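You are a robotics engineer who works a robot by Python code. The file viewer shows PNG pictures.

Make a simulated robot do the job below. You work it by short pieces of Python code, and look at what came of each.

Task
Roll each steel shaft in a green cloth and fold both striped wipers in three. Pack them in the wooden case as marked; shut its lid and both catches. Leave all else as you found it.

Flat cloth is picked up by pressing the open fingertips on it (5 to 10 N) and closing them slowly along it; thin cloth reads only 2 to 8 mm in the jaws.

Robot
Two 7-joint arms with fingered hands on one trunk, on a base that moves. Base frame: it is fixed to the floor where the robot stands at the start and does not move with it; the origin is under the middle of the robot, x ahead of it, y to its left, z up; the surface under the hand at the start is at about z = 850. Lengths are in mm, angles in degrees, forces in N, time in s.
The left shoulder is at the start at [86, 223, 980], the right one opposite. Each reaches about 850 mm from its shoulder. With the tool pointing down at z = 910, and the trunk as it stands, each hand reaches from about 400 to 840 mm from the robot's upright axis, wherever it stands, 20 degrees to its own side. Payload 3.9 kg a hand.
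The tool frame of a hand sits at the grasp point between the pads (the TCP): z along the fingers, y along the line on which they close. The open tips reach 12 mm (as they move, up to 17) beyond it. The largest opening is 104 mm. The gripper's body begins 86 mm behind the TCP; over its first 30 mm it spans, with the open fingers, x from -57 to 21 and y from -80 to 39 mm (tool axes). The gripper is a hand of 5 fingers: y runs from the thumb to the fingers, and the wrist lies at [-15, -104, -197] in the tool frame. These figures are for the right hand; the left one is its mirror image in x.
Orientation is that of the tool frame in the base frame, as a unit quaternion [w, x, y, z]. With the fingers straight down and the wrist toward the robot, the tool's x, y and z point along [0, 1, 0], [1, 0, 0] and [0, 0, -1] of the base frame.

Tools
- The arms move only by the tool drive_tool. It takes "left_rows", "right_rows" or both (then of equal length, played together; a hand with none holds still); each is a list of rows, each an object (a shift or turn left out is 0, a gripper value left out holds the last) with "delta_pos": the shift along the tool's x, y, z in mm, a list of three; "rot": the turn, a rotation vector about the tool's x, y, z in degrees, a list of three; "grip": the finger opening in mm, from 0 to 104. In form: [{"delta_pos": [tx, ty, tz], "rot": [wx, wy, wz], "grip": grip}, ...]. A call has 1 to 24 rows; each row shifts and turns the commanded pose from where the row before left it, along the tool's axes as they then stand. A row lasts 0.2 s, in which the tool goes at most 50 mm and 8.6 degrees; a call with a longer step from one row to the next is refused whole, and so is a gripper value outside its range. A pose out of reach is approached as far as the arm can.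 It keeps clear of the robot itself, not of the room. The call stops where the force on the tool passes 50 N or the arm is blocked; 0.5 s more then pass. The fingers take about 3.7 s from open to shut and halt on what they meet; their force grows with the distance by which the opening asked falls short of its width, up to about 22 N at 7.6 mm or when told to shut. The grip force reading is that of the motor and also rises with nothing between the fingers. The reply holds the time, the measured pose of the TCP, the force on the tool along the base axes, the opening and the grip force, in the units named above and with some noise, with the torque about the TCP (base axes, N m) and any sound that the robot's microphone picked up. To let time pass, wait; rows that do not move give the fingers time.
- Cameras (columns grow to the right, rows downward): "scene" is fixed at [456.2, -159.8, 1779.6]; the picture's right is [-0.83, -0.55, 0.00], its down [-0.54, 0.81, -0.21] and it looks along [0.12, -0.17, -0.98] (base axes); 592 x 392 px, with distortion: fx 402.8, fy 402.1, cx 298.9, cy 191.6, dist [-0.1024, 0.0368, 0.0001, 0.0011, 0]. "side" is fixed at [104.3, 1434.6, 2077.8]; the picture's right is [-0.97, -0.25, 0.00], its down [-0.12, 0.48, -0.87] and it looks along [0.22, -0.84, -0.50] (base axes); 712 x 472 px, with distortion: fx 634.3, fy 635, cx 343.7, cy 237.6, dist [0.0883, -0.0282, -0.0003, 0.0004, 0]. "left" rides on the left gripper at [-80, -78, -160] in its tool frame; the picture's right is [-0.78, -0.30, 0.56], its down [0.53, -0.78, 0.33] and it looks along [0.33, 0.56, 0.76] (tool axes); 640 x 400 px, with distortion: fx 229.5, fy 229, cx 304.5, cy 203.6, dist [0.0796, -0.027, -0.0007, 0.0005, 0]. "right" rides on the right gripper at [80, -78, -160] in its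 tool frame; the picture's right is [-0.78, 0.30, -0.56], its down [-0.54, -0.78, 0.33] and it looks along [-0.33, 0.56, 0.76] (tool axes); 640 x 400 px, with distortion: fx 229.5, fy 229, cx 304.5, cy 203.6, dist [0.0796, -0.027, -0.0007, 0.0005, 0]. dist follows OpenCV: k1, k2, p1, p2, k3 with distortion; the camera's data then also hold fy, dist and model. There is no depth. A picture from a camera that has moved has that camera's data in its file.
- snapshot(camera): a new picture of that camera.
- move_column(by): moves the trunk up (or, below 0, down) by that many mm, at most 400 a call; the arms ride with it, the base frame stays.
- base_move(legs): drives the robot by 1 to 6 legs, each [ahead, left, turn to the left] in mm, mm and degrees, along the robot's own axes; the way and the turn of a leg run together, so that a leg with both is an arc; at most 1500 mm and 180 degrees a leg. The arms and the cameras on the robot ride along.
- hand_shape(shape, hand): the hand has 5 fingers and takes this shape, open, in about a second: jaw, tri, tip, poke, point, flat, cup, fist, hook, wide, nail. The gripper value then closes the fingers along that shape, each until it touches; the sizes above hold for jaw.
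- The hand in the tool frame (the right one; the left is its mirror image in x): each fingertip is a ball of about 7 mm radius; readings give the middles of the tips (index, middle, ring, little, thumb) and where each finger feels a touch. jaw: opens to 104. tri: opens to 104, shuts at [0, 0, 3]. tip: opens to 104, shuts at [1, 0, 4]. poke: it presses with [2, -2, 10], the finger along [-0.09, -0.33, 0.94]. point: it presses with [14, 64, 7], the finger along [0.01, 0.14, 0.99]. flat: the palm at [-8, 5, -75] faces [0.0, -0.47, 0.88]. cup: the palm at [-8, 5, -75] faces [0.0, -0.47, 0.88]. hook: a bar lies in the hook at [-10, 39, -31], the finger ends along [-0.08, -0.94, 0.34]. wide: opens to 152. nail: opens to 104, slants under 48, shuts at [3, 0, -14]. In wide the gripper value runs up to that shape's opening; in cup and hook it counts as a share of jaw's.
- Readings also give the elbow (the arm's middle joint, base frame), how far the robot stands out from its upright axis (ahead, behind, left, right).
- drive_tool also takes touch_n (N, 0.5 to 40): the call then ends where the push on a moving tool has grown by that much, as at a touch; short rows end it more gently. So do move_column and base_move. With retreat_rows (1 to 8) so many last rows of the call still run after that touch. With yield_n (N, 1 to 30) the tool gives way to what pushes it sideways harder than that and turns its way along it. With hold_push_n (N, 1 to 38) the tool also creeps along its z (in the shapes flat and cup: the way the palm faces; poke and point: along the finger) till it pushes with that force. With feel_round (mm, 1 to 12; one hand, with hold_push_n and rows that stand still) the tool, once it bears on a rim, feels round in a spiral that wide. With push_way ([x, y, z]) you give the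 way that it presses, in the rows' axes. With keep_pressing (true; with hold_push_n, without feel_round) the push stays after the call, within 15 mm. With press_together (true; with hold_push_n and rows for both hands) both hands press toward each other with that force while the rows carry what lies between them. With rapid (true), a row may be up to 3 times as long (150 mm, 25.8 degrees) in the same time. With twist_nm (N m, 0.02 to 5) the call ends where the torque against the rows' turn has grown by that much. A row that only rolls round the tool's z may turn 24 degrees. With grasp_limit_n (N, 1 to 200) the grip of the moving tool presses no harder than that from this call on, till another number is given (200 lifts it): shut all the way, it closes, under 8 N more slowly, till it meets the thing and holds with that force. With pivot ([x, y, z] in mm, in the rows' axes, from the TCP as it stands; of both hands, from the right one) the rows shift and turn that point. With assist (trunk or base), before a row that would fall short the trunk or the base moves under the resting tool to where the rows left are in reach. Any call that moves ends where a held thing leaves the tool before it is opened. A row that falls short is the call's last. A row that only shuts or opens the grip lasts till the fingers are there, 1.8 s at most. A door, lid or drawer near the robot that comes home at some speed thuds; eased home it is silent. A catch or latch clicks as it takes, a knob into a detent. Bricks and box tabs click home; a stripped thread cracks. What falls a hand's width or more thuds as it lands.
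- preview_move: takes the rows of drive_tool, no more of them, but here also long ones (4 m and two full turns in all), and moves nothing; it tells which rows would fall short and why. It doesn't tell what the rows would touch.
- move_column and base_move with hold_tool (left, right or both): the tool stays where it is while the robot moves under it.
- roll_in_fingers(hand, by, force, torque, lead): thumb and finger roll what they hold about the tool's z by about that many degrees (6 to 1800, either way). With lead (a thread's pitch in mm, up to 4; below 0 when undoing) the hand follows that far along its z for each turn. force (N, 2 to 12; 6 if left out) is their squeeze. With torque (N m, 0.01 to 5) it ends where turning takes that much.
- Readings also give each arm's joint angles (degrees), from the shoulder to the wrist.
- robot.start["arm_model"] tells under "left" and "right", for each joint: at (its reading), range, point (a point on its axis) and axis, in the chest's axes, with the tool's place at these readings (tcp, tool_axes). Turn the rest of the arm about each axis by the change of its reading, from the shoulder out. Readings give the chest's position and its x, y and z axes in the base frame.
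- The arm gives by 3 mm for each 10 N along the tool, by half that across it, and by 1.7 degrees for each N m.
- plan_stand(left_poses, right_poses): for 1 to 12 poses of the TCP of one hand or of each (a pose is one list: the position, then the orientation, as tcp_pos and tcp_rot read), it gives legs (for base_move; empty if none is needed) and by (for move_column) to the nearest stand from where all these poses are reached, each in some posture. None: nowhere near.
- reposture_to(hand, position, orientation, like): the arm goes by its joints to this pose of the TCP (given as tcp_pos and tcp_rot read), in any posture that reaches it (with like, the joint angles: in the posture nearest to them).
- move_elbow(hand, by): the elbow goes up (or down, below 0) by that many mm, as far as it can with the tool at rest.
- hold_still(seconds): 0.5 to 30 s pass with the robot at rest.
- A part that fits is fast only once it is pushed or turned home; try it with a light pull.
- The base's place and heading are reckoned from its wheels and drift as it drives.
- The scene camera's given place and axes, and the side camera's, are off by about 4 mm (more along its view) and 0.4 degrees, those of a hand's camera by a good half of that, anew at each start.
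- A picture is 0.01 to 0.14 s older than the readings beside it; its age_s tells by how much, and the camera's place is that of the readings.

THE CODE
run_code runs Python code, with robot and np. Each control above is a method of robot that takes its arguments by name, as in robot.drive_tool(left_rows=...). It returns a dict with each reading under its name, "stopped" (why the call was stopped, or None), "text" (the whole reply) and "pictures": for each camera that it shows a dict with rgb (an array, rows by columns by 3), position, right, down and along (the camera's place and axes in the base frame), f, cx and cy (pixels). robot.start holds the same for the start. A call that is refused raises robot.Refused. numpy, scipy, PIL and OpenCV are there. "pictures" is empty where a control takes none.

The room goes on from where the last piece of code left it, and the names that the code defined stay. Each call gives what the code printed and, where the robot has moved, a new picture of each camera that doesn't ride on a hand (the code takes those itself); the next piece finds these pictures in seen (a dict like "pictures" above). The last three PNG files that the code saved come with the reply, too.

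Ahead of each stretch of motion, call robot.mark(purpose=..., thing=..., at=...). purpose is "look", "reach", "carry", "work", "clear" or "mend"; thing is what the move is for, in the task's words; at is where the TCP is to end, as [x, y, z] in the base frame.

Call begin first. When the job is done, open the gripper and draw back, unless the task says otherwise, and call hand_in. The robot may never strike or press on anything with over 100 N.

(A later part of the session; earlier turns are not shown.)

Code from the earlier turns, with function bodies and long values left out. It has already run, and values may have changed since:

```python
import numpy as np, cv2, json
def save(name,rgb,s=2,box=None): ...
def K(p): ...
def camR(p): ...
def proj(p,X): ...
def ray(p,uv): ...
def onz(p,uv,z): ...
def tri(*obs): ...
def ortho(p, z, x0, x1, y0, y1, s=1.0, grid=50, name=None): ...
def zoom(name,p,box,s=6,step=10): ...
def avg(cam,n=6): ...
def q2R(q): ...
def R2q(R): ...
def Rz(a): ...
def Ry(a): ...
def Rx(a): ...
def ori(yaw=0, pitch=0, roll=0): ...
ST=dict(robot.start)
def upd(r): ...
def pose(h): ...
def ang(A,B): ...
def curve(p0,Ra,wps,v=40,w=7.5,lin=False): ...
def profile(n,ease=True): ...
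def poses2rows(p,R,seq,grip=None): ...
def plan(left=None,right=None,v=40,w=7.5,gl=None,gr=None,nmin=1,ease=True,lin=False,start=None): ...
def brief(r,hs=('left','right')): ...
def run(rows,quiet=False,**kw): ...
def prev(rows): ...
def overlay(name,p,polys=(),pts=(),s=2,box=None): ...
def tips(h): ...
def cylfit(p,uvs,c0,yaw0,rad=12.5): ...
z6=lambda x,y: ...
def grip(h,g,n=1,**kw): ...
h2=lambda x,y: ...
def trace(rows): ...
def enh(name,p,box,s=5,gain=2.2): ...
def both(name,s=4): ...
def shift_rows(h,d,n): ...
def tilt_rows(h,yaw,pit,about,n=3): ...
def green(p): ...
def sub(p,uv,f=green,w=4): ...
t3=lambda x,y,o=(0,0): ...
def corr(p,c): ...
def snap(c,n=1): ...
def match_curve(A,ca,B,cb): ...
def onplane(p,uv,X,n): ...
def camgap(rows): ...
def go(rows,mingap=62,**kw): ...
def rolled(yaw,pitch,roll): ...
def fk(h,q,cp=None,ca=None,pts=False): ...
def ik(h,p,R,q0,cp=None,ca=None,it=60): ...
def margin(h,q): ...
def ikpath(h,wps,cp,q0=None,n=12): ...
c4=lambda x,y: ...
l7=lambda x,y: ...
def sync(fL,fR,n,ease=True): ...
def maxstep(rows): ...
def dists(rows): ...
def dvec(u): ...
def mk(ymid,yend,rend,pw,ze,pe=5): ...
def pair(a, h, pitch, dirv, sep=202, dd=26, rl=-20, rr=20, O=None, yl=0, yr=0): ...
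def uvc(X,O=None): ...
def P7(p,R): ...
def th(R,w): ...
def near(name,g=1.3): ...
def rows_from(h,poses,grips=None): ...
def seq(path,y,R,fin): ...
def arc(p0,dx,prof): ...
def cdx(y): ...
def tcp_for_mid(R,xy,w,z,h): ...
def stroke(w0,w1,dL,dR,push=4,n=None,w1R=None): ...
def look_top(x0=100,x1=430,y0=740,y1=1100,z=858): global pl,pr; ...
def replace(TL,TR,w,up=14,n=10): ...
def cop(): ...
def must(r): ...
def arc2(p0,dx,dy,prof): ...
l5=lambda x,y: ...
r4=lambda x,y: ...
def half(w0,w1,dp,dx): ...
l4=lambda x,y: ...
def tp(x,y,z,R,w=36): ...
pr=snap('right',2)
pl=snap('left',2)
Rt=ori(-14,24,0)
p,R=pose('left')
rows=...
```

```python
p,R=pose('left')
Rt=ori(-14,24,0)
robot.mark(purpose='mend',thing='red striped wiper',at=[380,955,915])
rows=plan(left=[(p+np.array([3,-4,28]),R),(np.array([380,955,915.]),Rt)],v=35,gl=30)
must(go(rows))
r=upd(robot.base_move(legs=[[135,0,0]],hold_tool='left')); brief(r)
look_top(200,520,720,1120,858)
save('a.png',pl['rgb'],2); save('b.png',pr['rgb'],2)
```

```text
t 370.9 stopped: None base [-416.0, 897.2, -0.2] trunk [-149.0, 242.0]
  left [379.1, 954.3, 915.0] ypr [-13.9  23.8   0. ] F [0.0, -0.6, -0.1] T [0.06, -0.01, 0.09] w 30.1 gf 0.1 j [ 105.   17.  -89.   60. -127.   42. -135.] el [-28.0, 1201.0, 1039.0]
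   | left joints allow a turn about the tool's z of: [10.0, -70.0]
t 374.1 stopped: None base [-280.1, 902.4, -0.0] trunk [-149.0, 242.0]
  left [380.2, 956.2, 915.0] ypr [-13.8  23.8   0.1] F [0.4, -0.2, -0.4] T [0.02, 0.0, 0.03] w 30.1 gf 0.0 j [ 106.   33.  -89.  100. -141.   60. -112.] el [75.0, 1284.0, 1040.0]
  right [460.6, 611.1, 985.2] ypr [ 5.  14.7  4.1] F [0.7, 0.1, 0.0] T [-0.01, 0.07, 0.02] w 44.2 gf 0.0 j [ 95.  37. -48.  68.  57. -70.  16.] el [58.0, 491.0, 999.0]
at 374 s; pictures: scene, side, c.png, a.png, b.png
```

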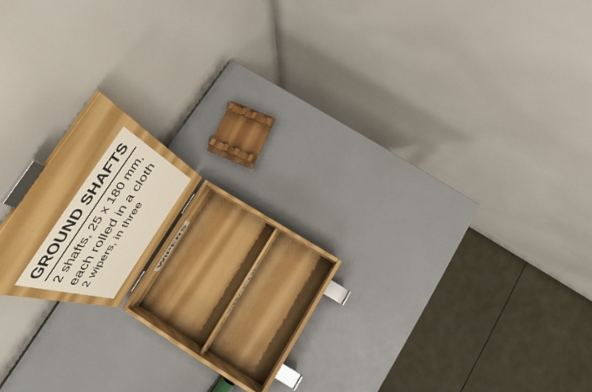

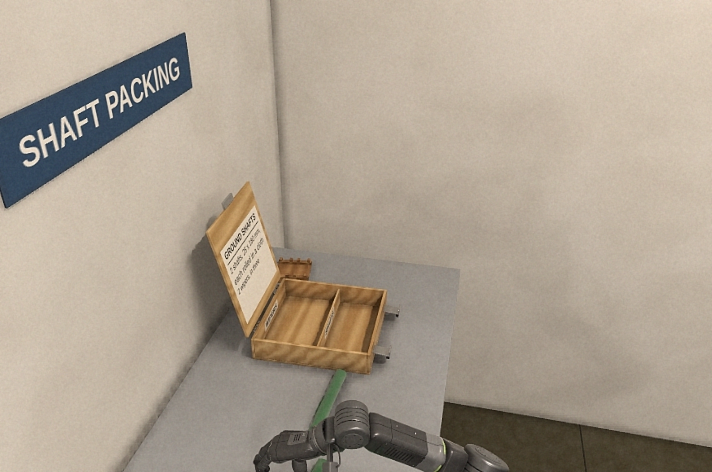

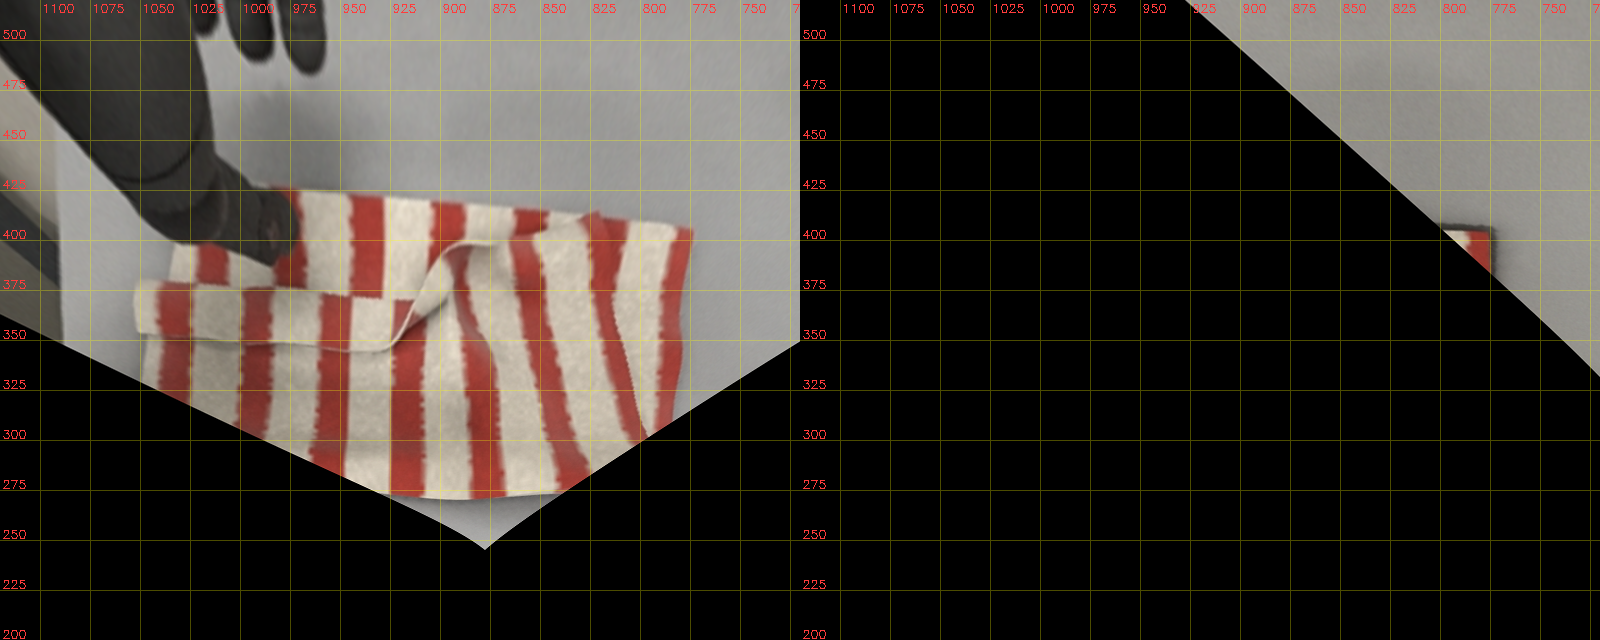

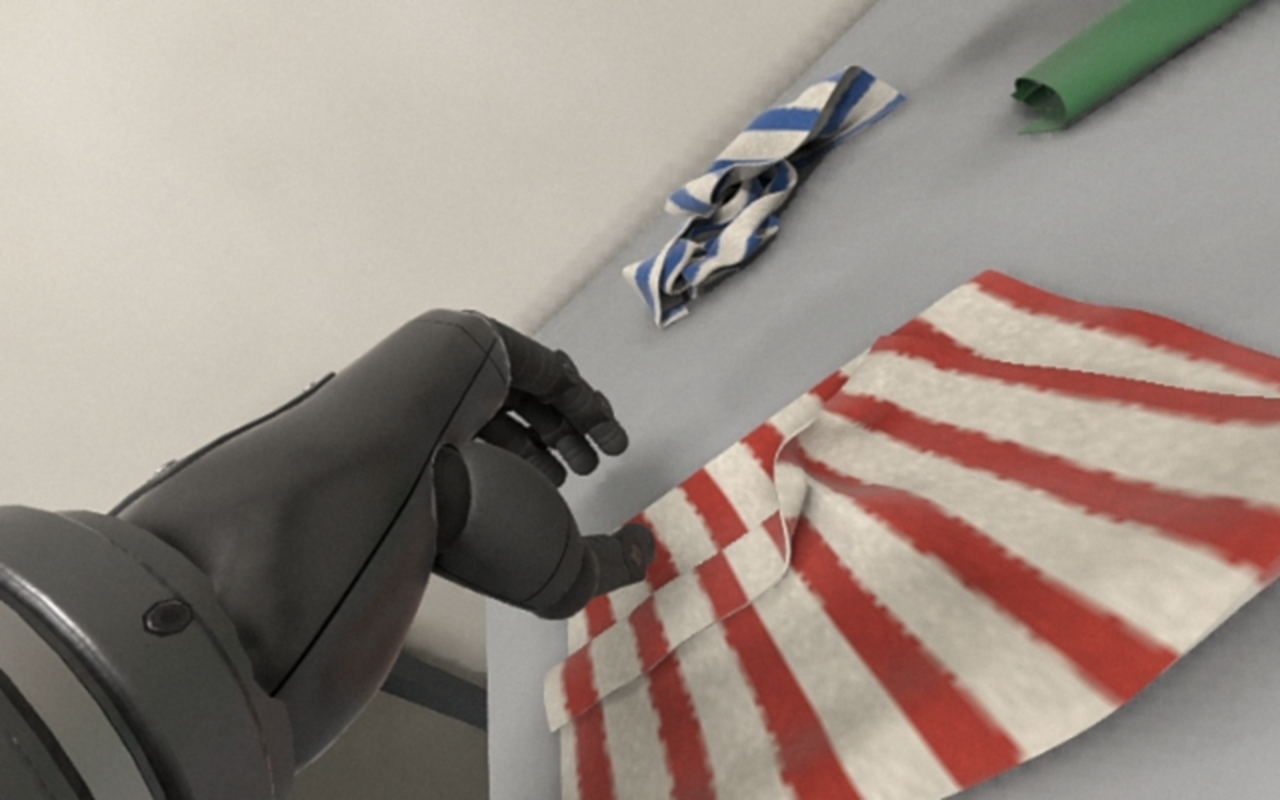

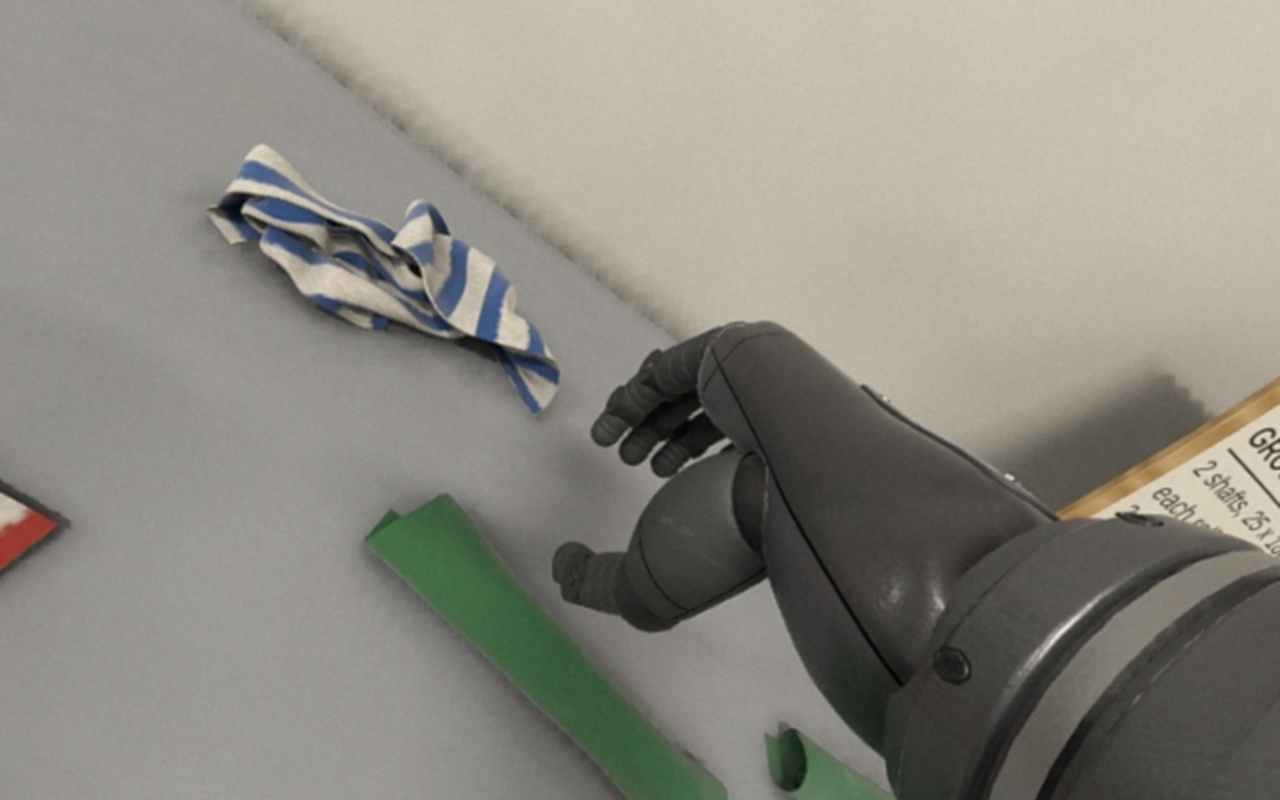

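```python
BL3=pl; BR3=pr
RR=ori(58,28,0)
t=tp(385,775,885,RR,34)
rows=plan(right=[t],gr=34)
robot.mark(purpose='mend',thing='red striped wiper',at=[float(x) for x in t[0]])
must(go(rows))
look_top(240,480,720,1080,858)
save('a.png',pl['rgb'],4,(330,100,640,330)); save('b.png',pr['rgb'],4,(100,130,380,360))
```

```text
t 377.1 stopped: None base [-280.3, 902.4, -0.0] trunk [-149.0, 242.0]
  right [396.3, 792.2, 898.2] ypr [57.6 28.   0.2] F [0.4, 0.2, 0.2] T [-0.05, 0.04, 0.01] w 35.0 gf 0.1 j [ 75.  31. -39.  76.  89. -59. -33.] el [52.0, 519.0, 905.0]
   | right joints allow a turn about the tool's z of: [190.0, -60.0]
at 377 s; pictures: scene, side, c.png, a.png, b.png
```

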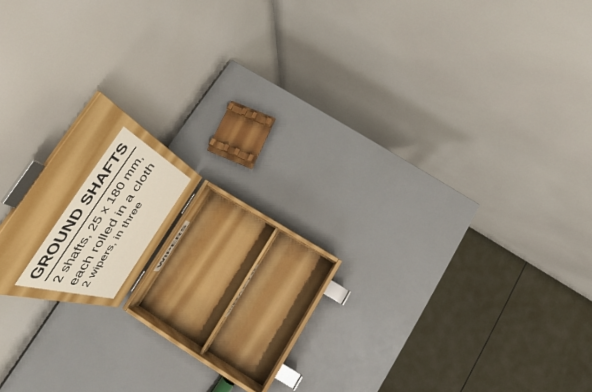

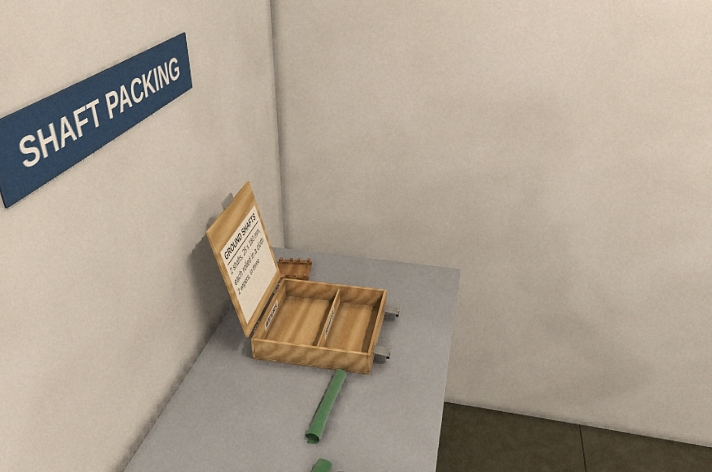

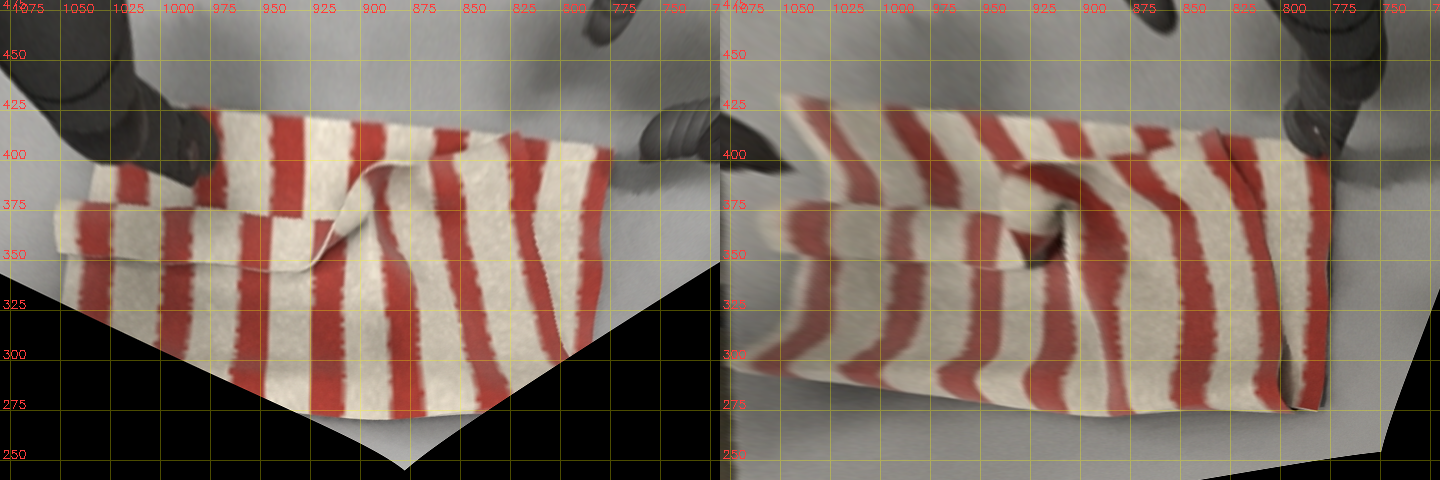

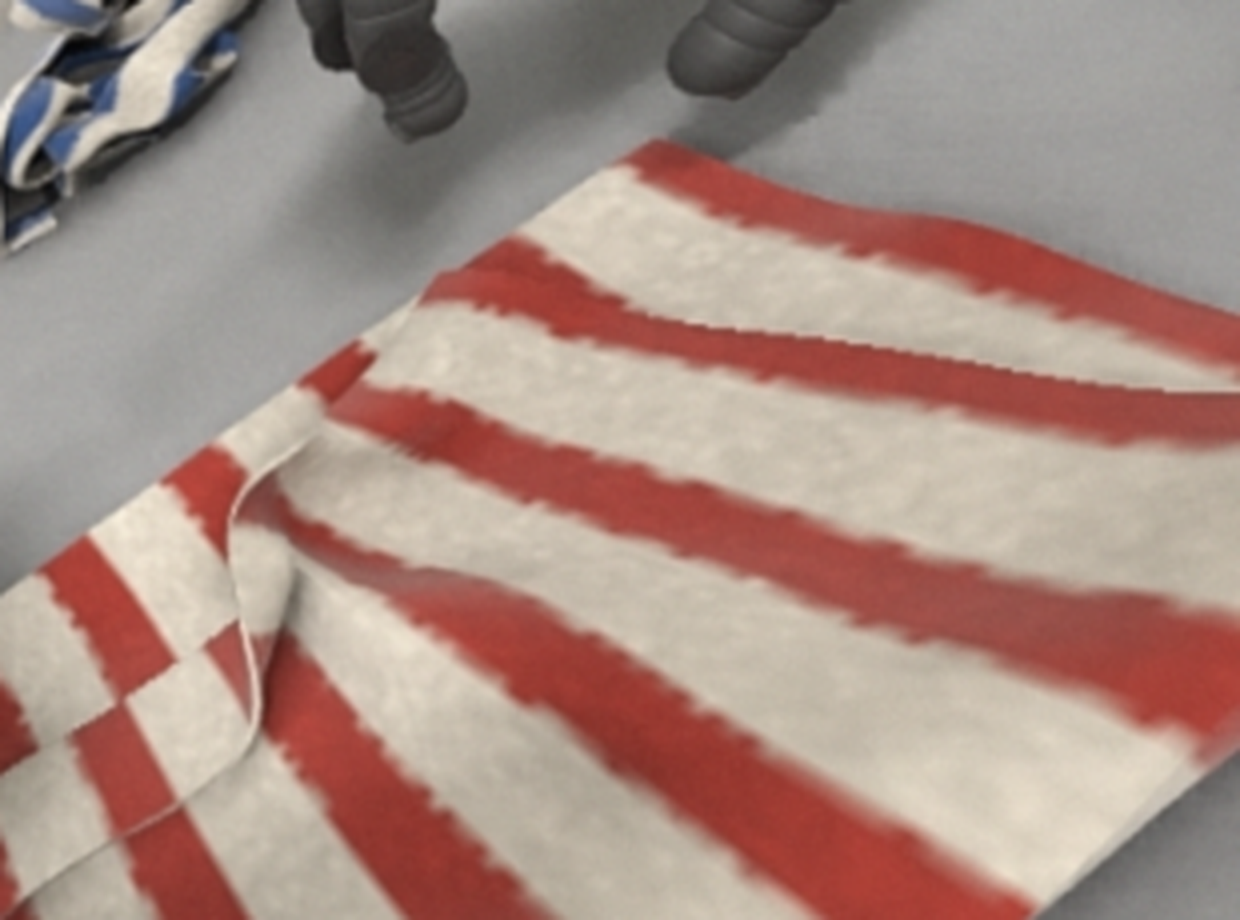

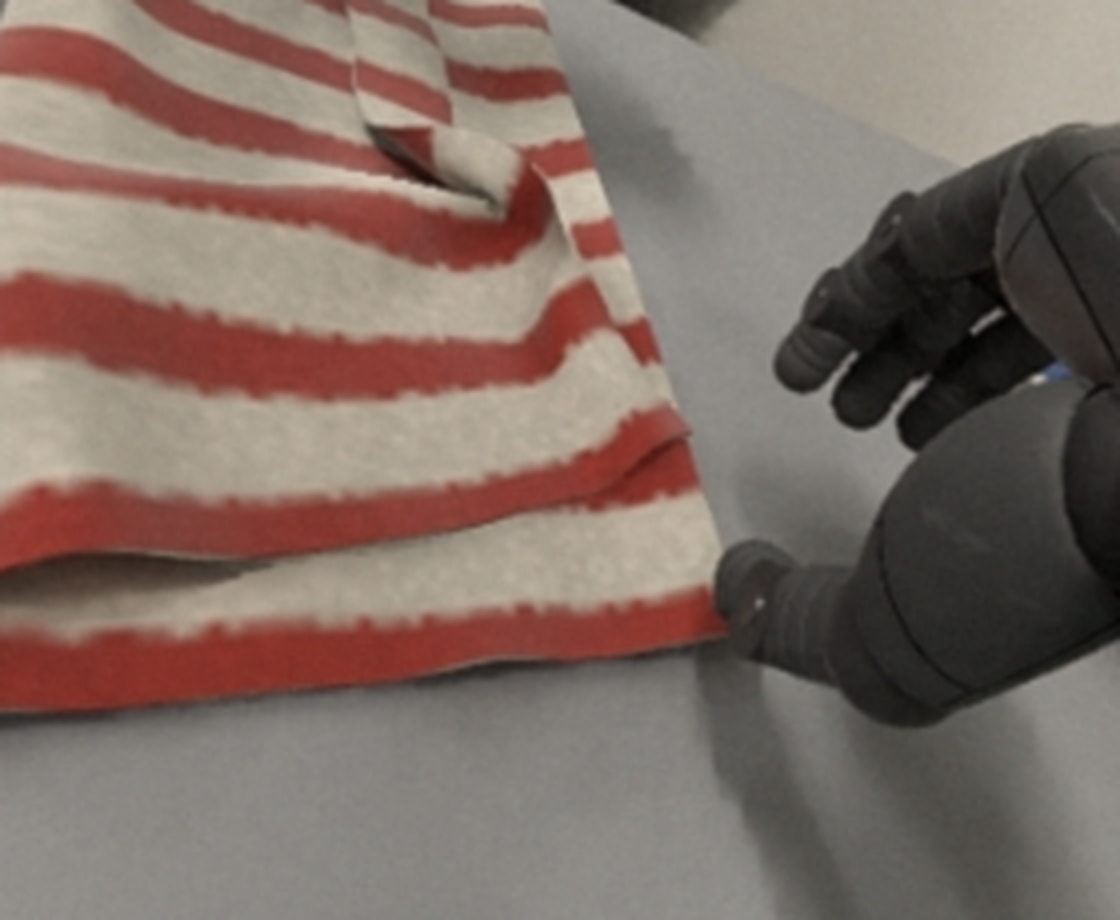

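```python
ca=np.array([(440,272),(375,350),(310,437),(255,475),(235,520),(238,600),(250,660),(258,720),(245,760),(185,800)])/4+[330,100]-.375
cb=np.array([(690,432),(610,325),(590,275),(570,230),(545,170),(525,150),(480,135),(435,127),(385,128),(362,100),(352,40)])/4+[100,130]-.375
for X,e in match_curve(pl,ca,pr,cb): print(X,e)
print(pl['position'],pr['position'])
print(tri((pl,(293/4+330,560/4+100)),(pr,(500/4+100,210/4+130))))
save('a.png',pl['rgb'],10,(360,190,440,310)); save('b.png',pr['rgb'],10,(170,140,280,230))
```

```text
[404.9 826.  866.8] 0.0
[402.5 847.7 862.7] 0.1
[363.3 880.3 893.3] 0.0
[372.5 891.1 885.2] 0.0
[368.5 900.2 883. ] 0.0
[359.  910.5 875.5] 0.0
[352.1 916.5 868.5] 0.0
[343.2 922.8 865.5] 0.0
[342.3 929.7 862.2] 1.4
[349.3 945.5 852.3] 0.9
[ 229.79267459  912.48842172 1027.72488864] [ 251.46425744  710.79046213 1004.20742163]
(array([371.3, 896.1, 863.3]), array([2.3, 2.3]))
at 377 s; pictures: a.png, b.png
```

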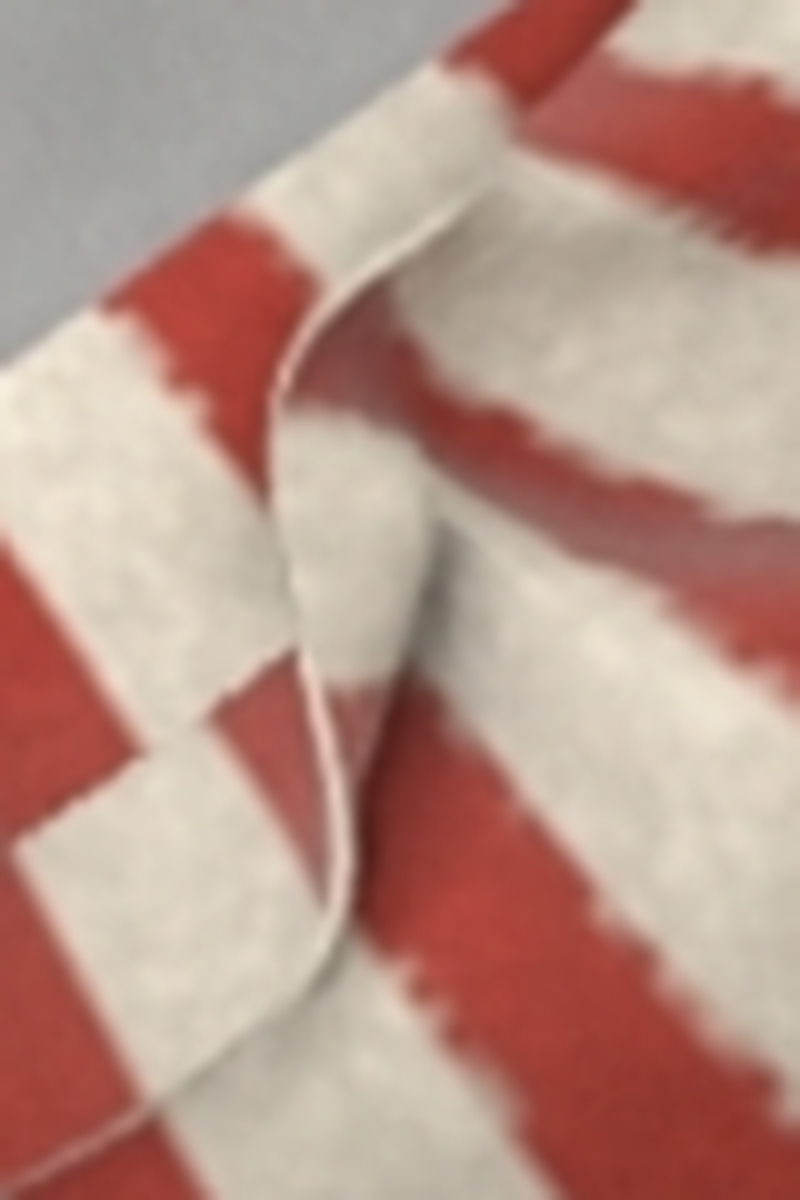

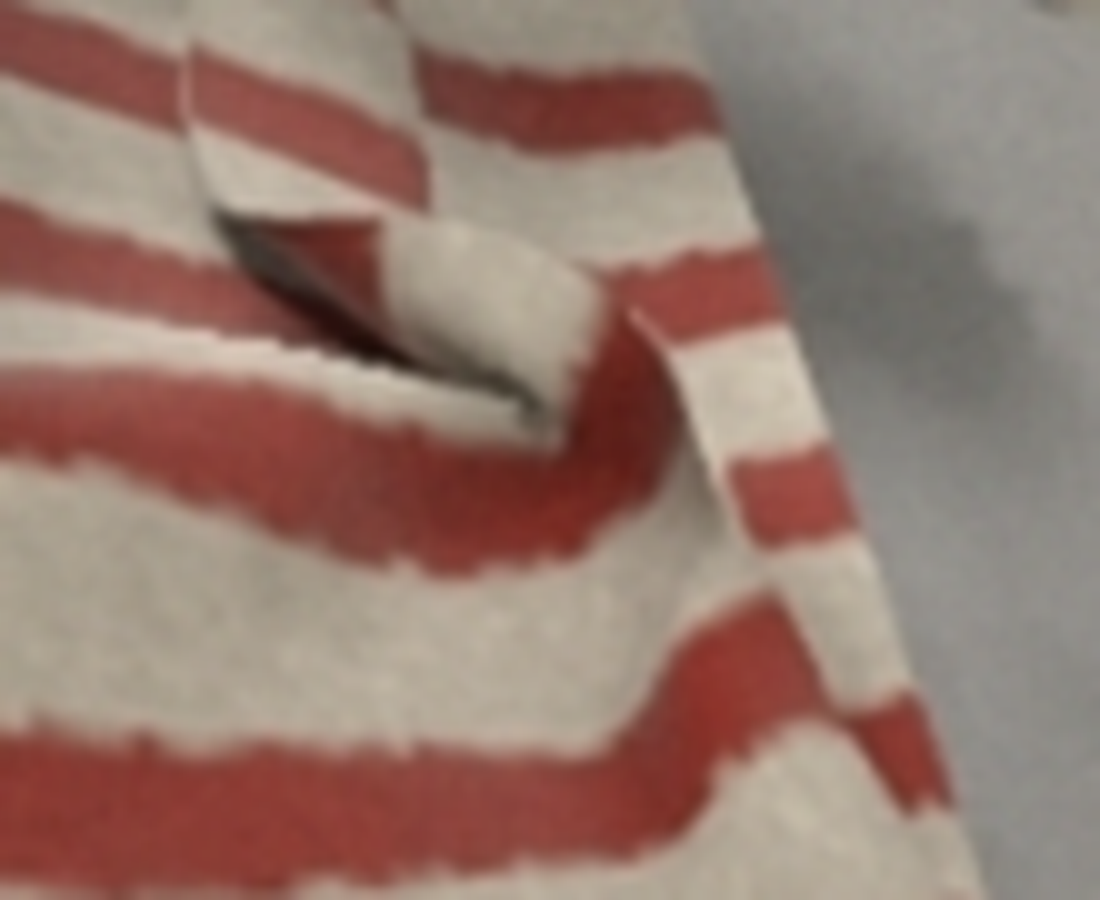

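```python
def T(a,b): return tri((pl,(a[0]/10+360-.45,a[1]/10+190-.45)),(pr,(b[0]/10+170-.45,b[1]/10+140-.45)))
for a,b in [((515,135),(770,595)),((385,275),(675,360)),((280,405),(607,285)),((315,690),(383,220)),((440,480),(555,450))]: print(T(a,b))
```

```text
(array([387.1, 869. , 871.6]), array([0.2, 0.2]))
(array([373.5, 887.5, 883.2]), array([0.8, 0.8]))
(array([371.1, 900.7, 881. ]), array([0.4, 0.4]))
(array([354.7, 914. , 871.7]), array([0.2, 0.2]))
(array([372.4, 894.4, 862.6]), array([1.4, 1.4]))
at 377 s; pictures: none, as the robot has not moved
```

```python
RL=ori(-6,4,0)
pR,RRr=pose('right')
rows=plan(left=[(np.array([372,900,905.]),RL),(np.array([371,891,870.5]),RL)],right=[(pR+np.array([-4,-10,-6]),RRr)],gl=26,gr=8,v=25,nmin=7)
robot.mark(purpose='mend',thing='red striped wiper',at=[371,891,870.5])
print(camgap(rows))
must(go(rows))
look_top(240,480,720,1080,858)
save('a.png',pl['rgb'],5,(220,160,420,340)); save('b.png',pr['rgb'],5,(120,90,340,290))
print(tips('left'))
```

```text
[191, 172, 153, 141, 130, 125, 123]
t 379.8 stopped: None base [-280.3, 902.4, -0.0] trunk [-149.0, 242.0]
  left [372.1, 890.0, 870.1] ypr [-5.8  4.1  0.1] F [0.4, 0.0, -0.3] T [0.0, 0.05, 0.01] w 27.6 gf 0.2 j [ 107.   14.  -89.   80. -123.   73. -115.] el [111.0, 1185.0, 1047.0]
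  right [392.4, 781.9, 891.9] ypr [57.7 28.1  0.1] F [0.4, 0.7, 0.0] T [-0.06, 0.02, -0.02] w 9.7 gf 0.1 j [ 74.  33. -40.  77.  91. -58. -34.] el [45.0, 509.0, 904.0]
   | left joints allow a turn about the tool's z of: [40.0, -80.0]
   | right joints allow a turn about the tool's z of: [190.0, -60.0]
[[391.54966746 881.81460389 867.03247232]
 [393.06927054 898.74489123 868.25973629]
 [394.79741314 915.55116173 870.60553998]
 [398.73045427 930.80523236 883.44510839]
 [351.29106418 891.60419481 866.08443663]]
at 380 s; pictures: scene, side, c.png, a.png, b.png
```

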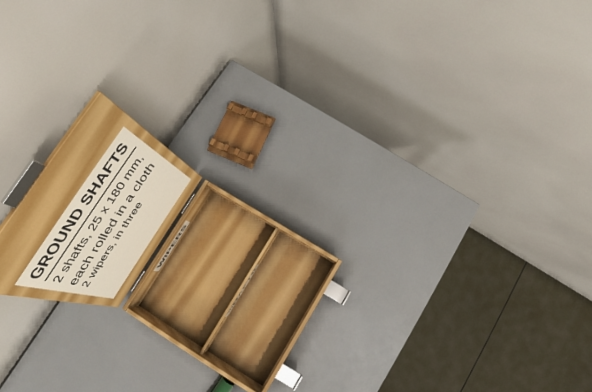

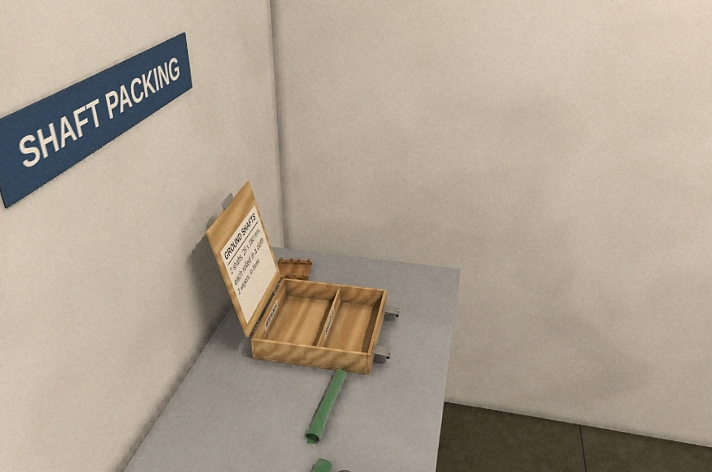

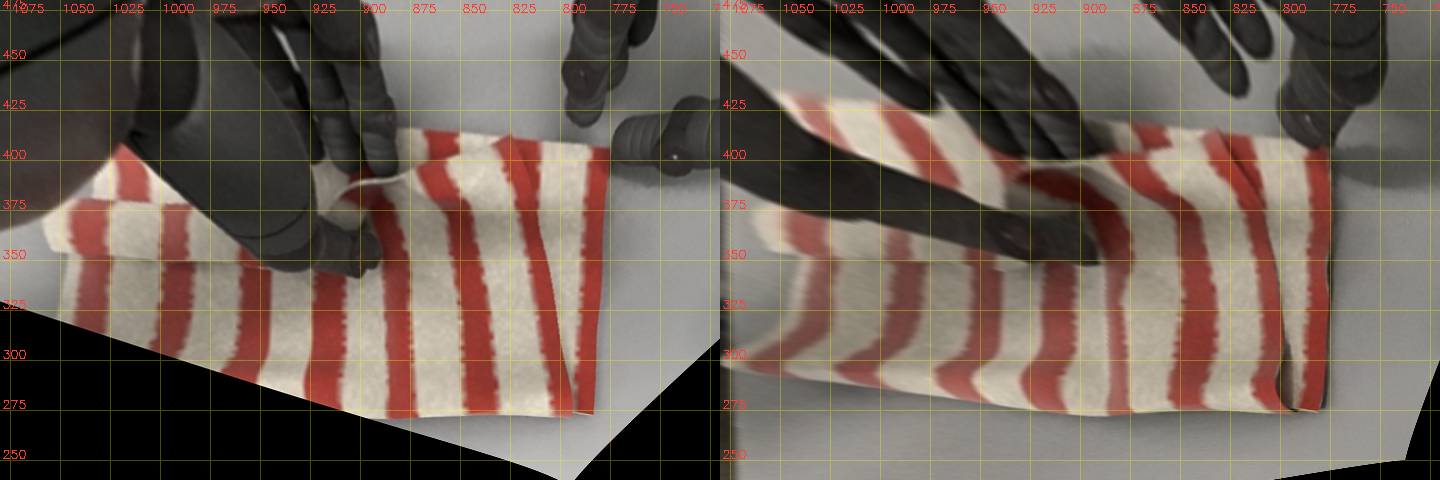

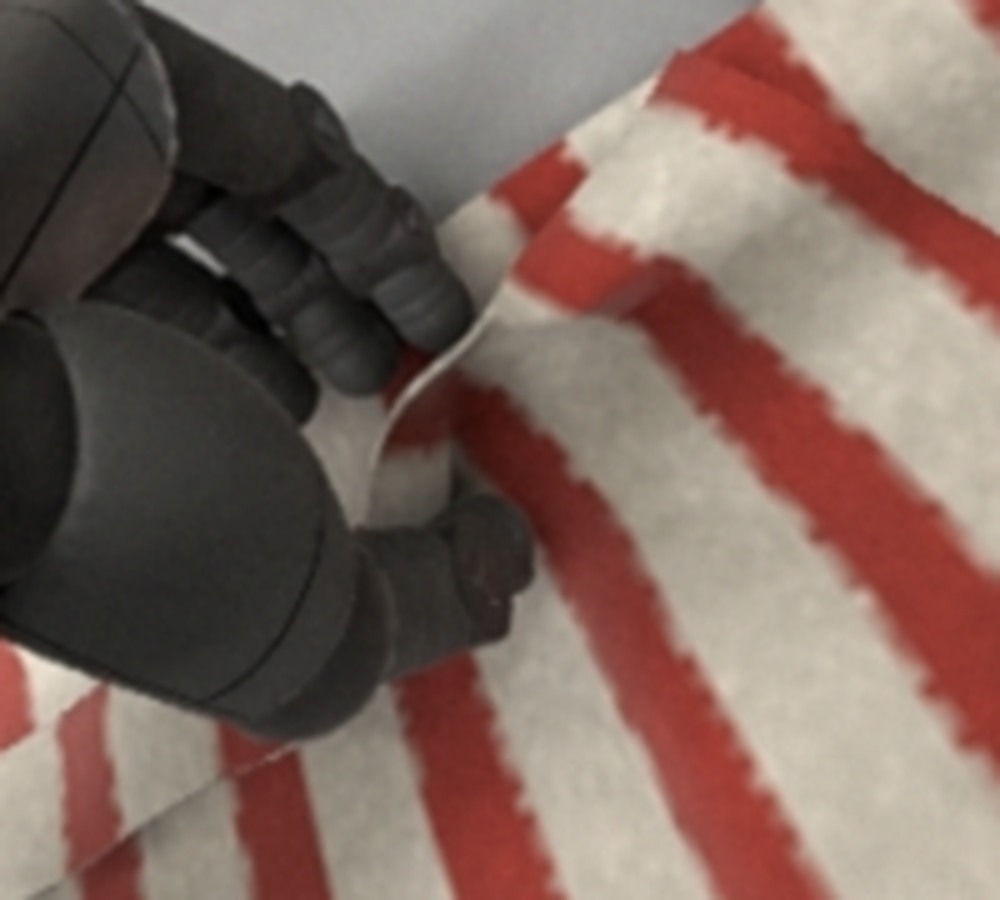

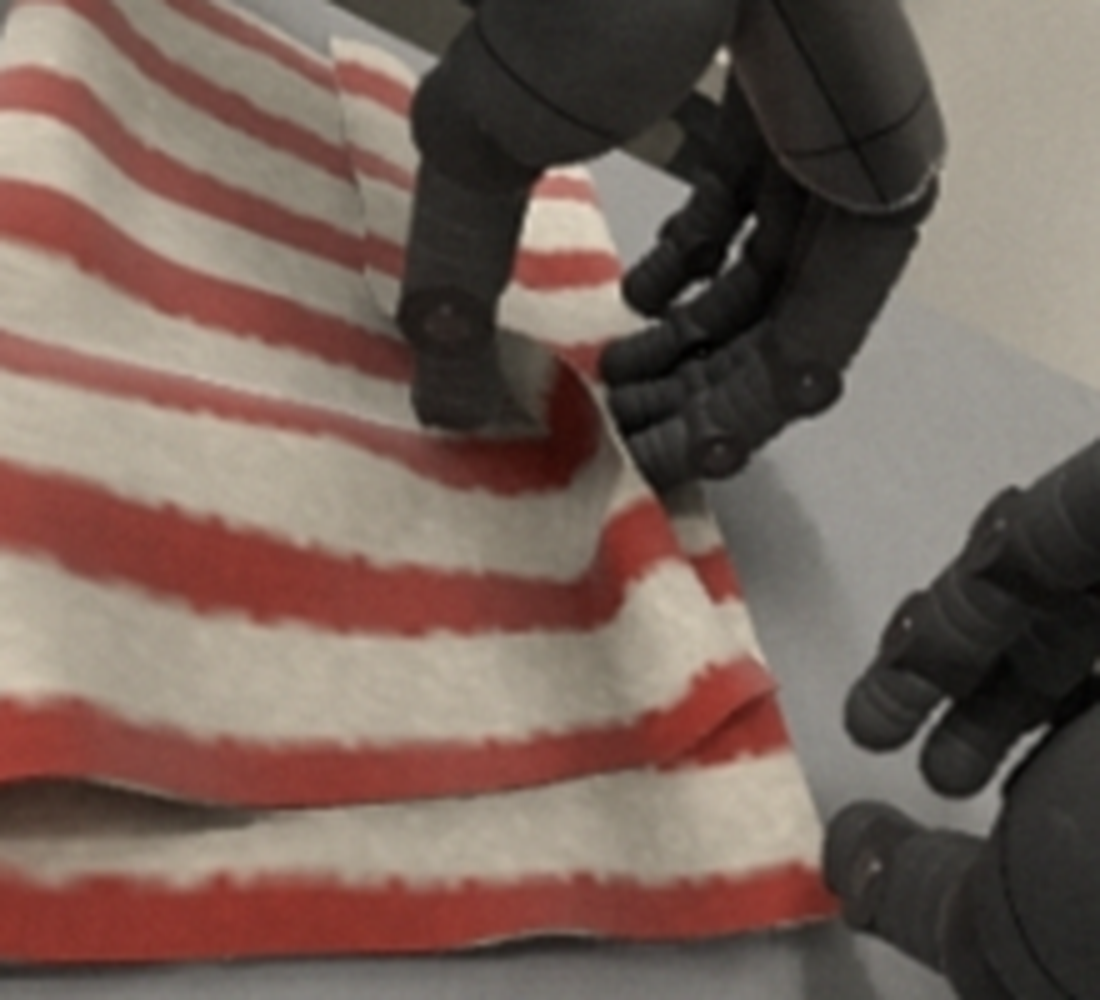

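```python
robot.mark(purpose='mend',thing='red striped wiper',at=[376,864,894])
r=must(grip('left',0,1,grasp_limit_n=9))
if r['left_width']>0.6 or r['left_grip_force']>5:
    rows=plan(left=[(np.array([372,884,886.]),RL),(np.array([376,864,894.]),ori(-4,0,0))],v=14)
    must(go(rows))
look_top(240,480,720,1080,858)
save('a.png',pl['rgb'],3,(150,130,480,400)); save('b.png',pr['rgb'],5,(120,90,340,290))
```

```text
t 382.0 stopped: None base [-280.3, 902.4, -0.0] trunk [-149.0, 242.0]
  left [372.4, 890.0, 871.0] ypr [-5.8  4.1  0.1] F [0.0, -0.1, -0.2] T [0.04, 0.02, 0.04] w 0.0 gf 9.3 j [ 107.   14.  -89.   80. -123.   73. -115.] el [110.0, 1185.0, 1047.0]
   | left_mean force: [0.14, -0.21, -0.15]
   | right_mean force: [0.5, 0.65, -0.05]
   | left joints allow a turn about the tool's z of: [40.0, -80.0]
t 383.4 stopped: None base [-280.3, 902.4, -0.0] trunk [-149.0, 242.0]
  left [375.3, 864.6, 893.8] ypr [-4.1  0.1  0.1] F [0.1, -0.2, -0.5] T [0.04, 0.0, 0.03] w 0.0 gf 8.4 j [ 109.    8.  -88.   70. -117.   77. -119.] el [114.0, 1147.0, 1062.0]
   | left joints allow a turn about the tool's z of: [40.0, -60.0]
at 384 s; pictures: scene, side, c.png, a.png, b.png
```

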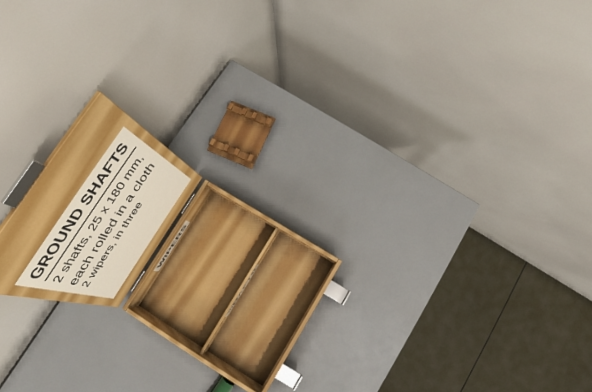

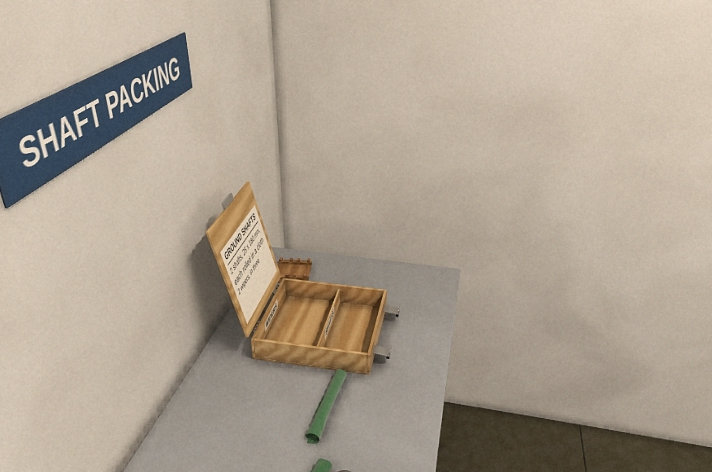

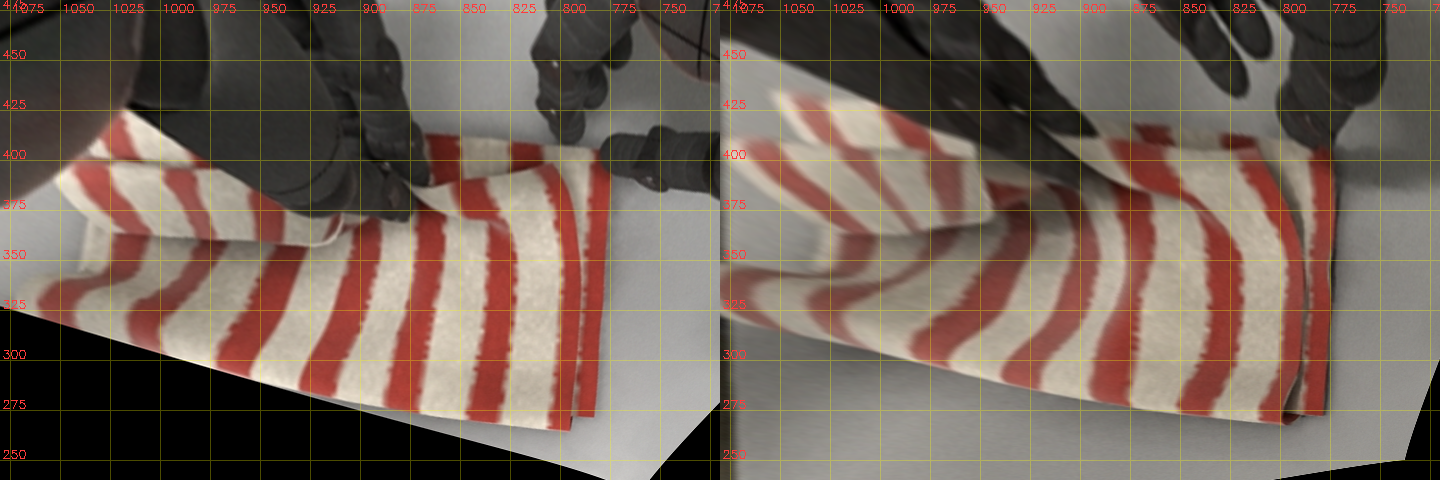

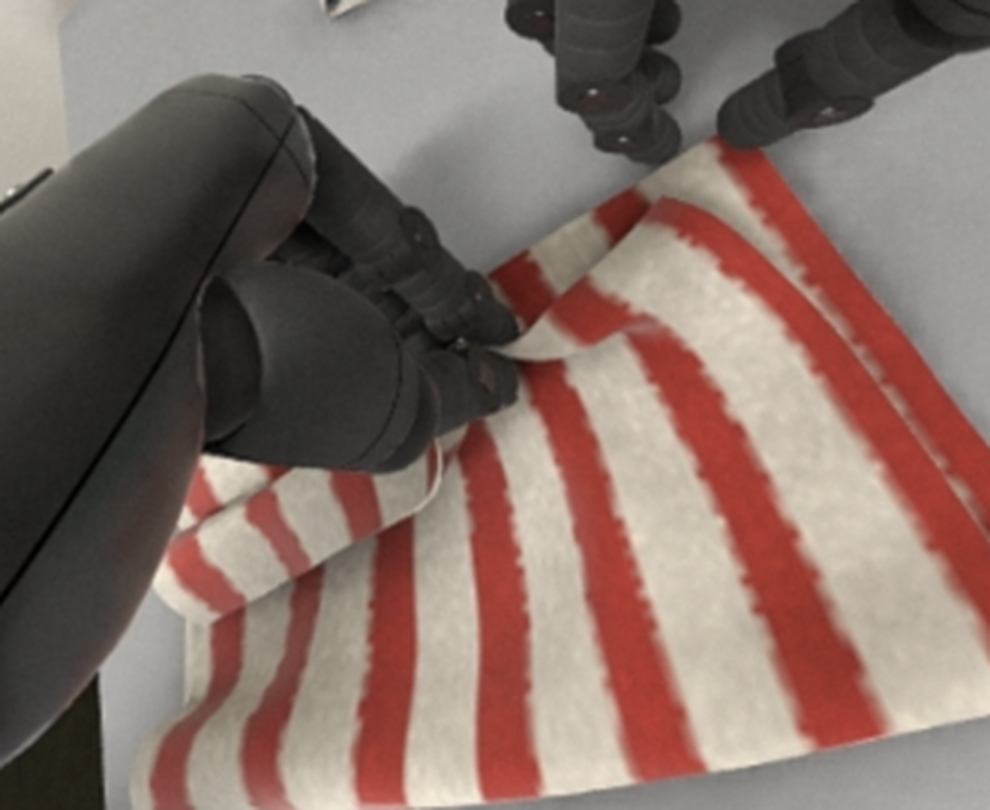

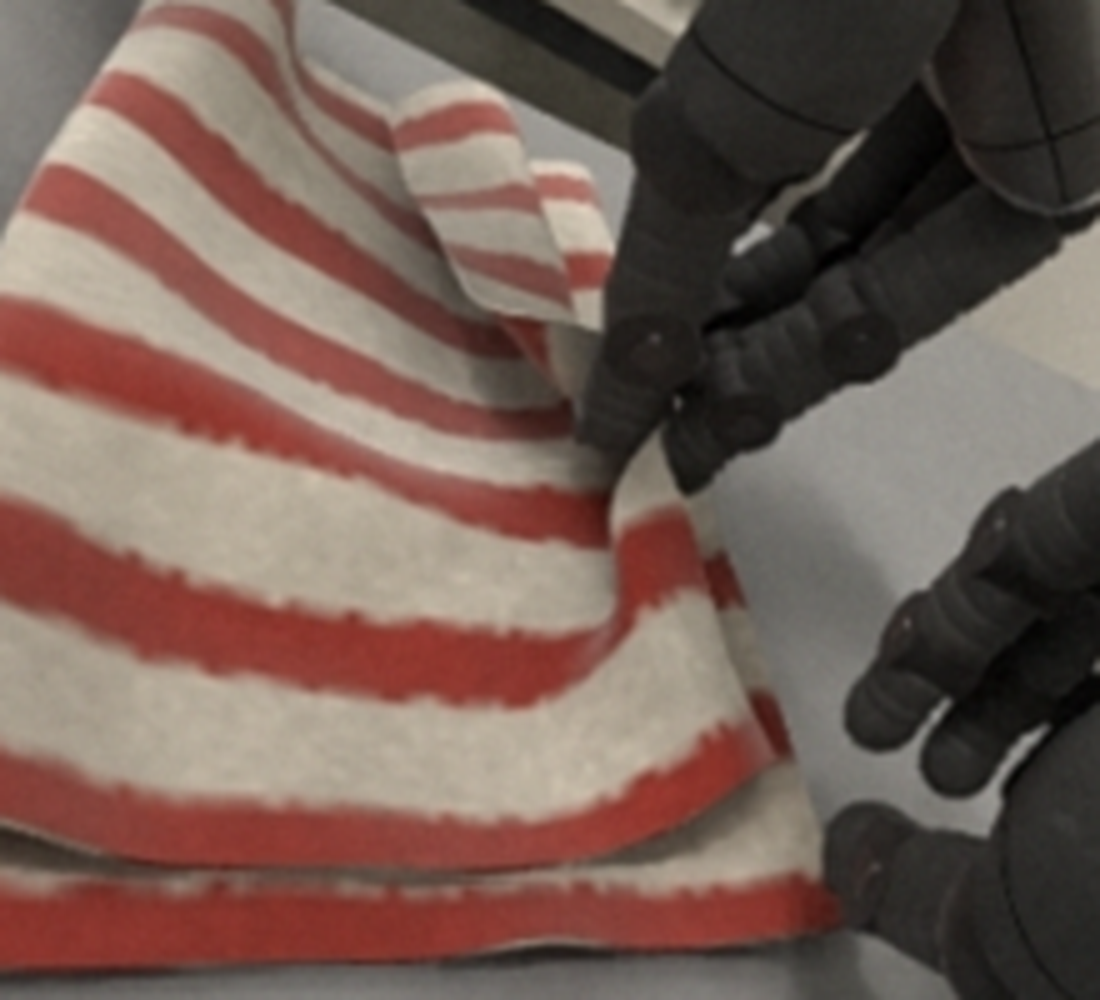

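```python
robot.mark(purpose='mend',thing='red striped wiper',at=[386,864,872])
rows=plan(left=[(np.array([386,864,872.5]),ori(-6,2,0))],v=14)
must(go(rows))
RL2=ori(-12,22,0); RR=ori(60,34,0)
rows=plan(left=[tp(372,864,867.5,ori(-8,8,0),26),tp(371,886,867.5,RL2,36)],right=[tp(372,790,885,RR,10),tp(370,803,871,RR,10)],v=14,nmin=6)
for x,g in zip(rows['left_rows'],[12,20,28,36,36,36,36,36,36]): x['grip']=float(g)
print(camgap(rows))
must(go(rows))
r=go({'right_rows':shift_rows('right',[0,0,-14],5)},touch_n=3)
print(tips('right')[4],tips('left')[4])
look_top(240,480,720,1080,858)
save('a.png',pl['rgb'],3,(150,130,480,400)); save('b.png',pr['rgb'],5,(120,70,340,270))
```

```text
t 384.5 stopped: None base [-280.3, 902.4, -0.0] trunk [-149.0, 242.0]
  left [386.2, 863.1, 872.9] ypr [-5.9  1.9 -0.1] F [-0.2, 0.2, -0.2] T [-0.01, -0.03, 0.02] w 0.0 gf 9.4 j [ 107.    8.  -89.   70. -119.   72. -119.] el [115.0, 1149.0, 1049.0]
   | left joints allow a turn about the tool's z of: [30.0, -60.0]
[106, 106, 109, 111, 115, 117]
t 386.4 stopped: None base [-280.3, 902.4, -0.0] trunk [-149.0, 242.0]
  left [393.8, 881.6, 878.2] ypr [-12.   21.8  -0.2] F [0.3, -0.1, -0.1] T [0.01, 0.02, 0.02] w 36.6 gf 0.0 j [ 104.   19.  -93.   89. -143.   62. -106.] el [105.0, 1211.0, 1034.0]
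  right [374.9, 810.5, 879.5] ypr [60.1 34.1 -0. ] F [0.3, 0.9, 0.0] T [-0.08, 0.02, -0.04] w 9.7 gf 0.0 j [ 68.  32. -38.  82.  92. -52. -37.] el [32.0, 512.0, 875.0]
   | left joints allow a turn about the tool's z of: [40.0, -110.0]
   | right joints allow a turn about the tool's z of: [210.0, -100.0]
t 388.0 stopped: stopped in row 5 (right hand): the force on the tool changed by as much as was asked; the commanded pose now lies on the row's line, as far along as the tool got base [-280.3, 902.4, -0.0] trunk [-149.0, 242.0]
  right [374.9, 810.7, 870.5] ypr [60.2 34.1 -0.1] F [-0.2, 0.5, 1.8] T [-0.07, 0.01, -0.07] w 8.1 gf 0.1 j [ 67.  32. -37.  82.  93. -52. -38.] el [30.0, 513.0, 870.0]
   | right joints allow a turn about the tool's z of: [210.0, -100.0]
[371.57545555 804.07746104 861.27019058] [370.59034834 886.09514522 865.95986843]
at 388 s; pictures: scene, side, c.png, a.png, b.png
```

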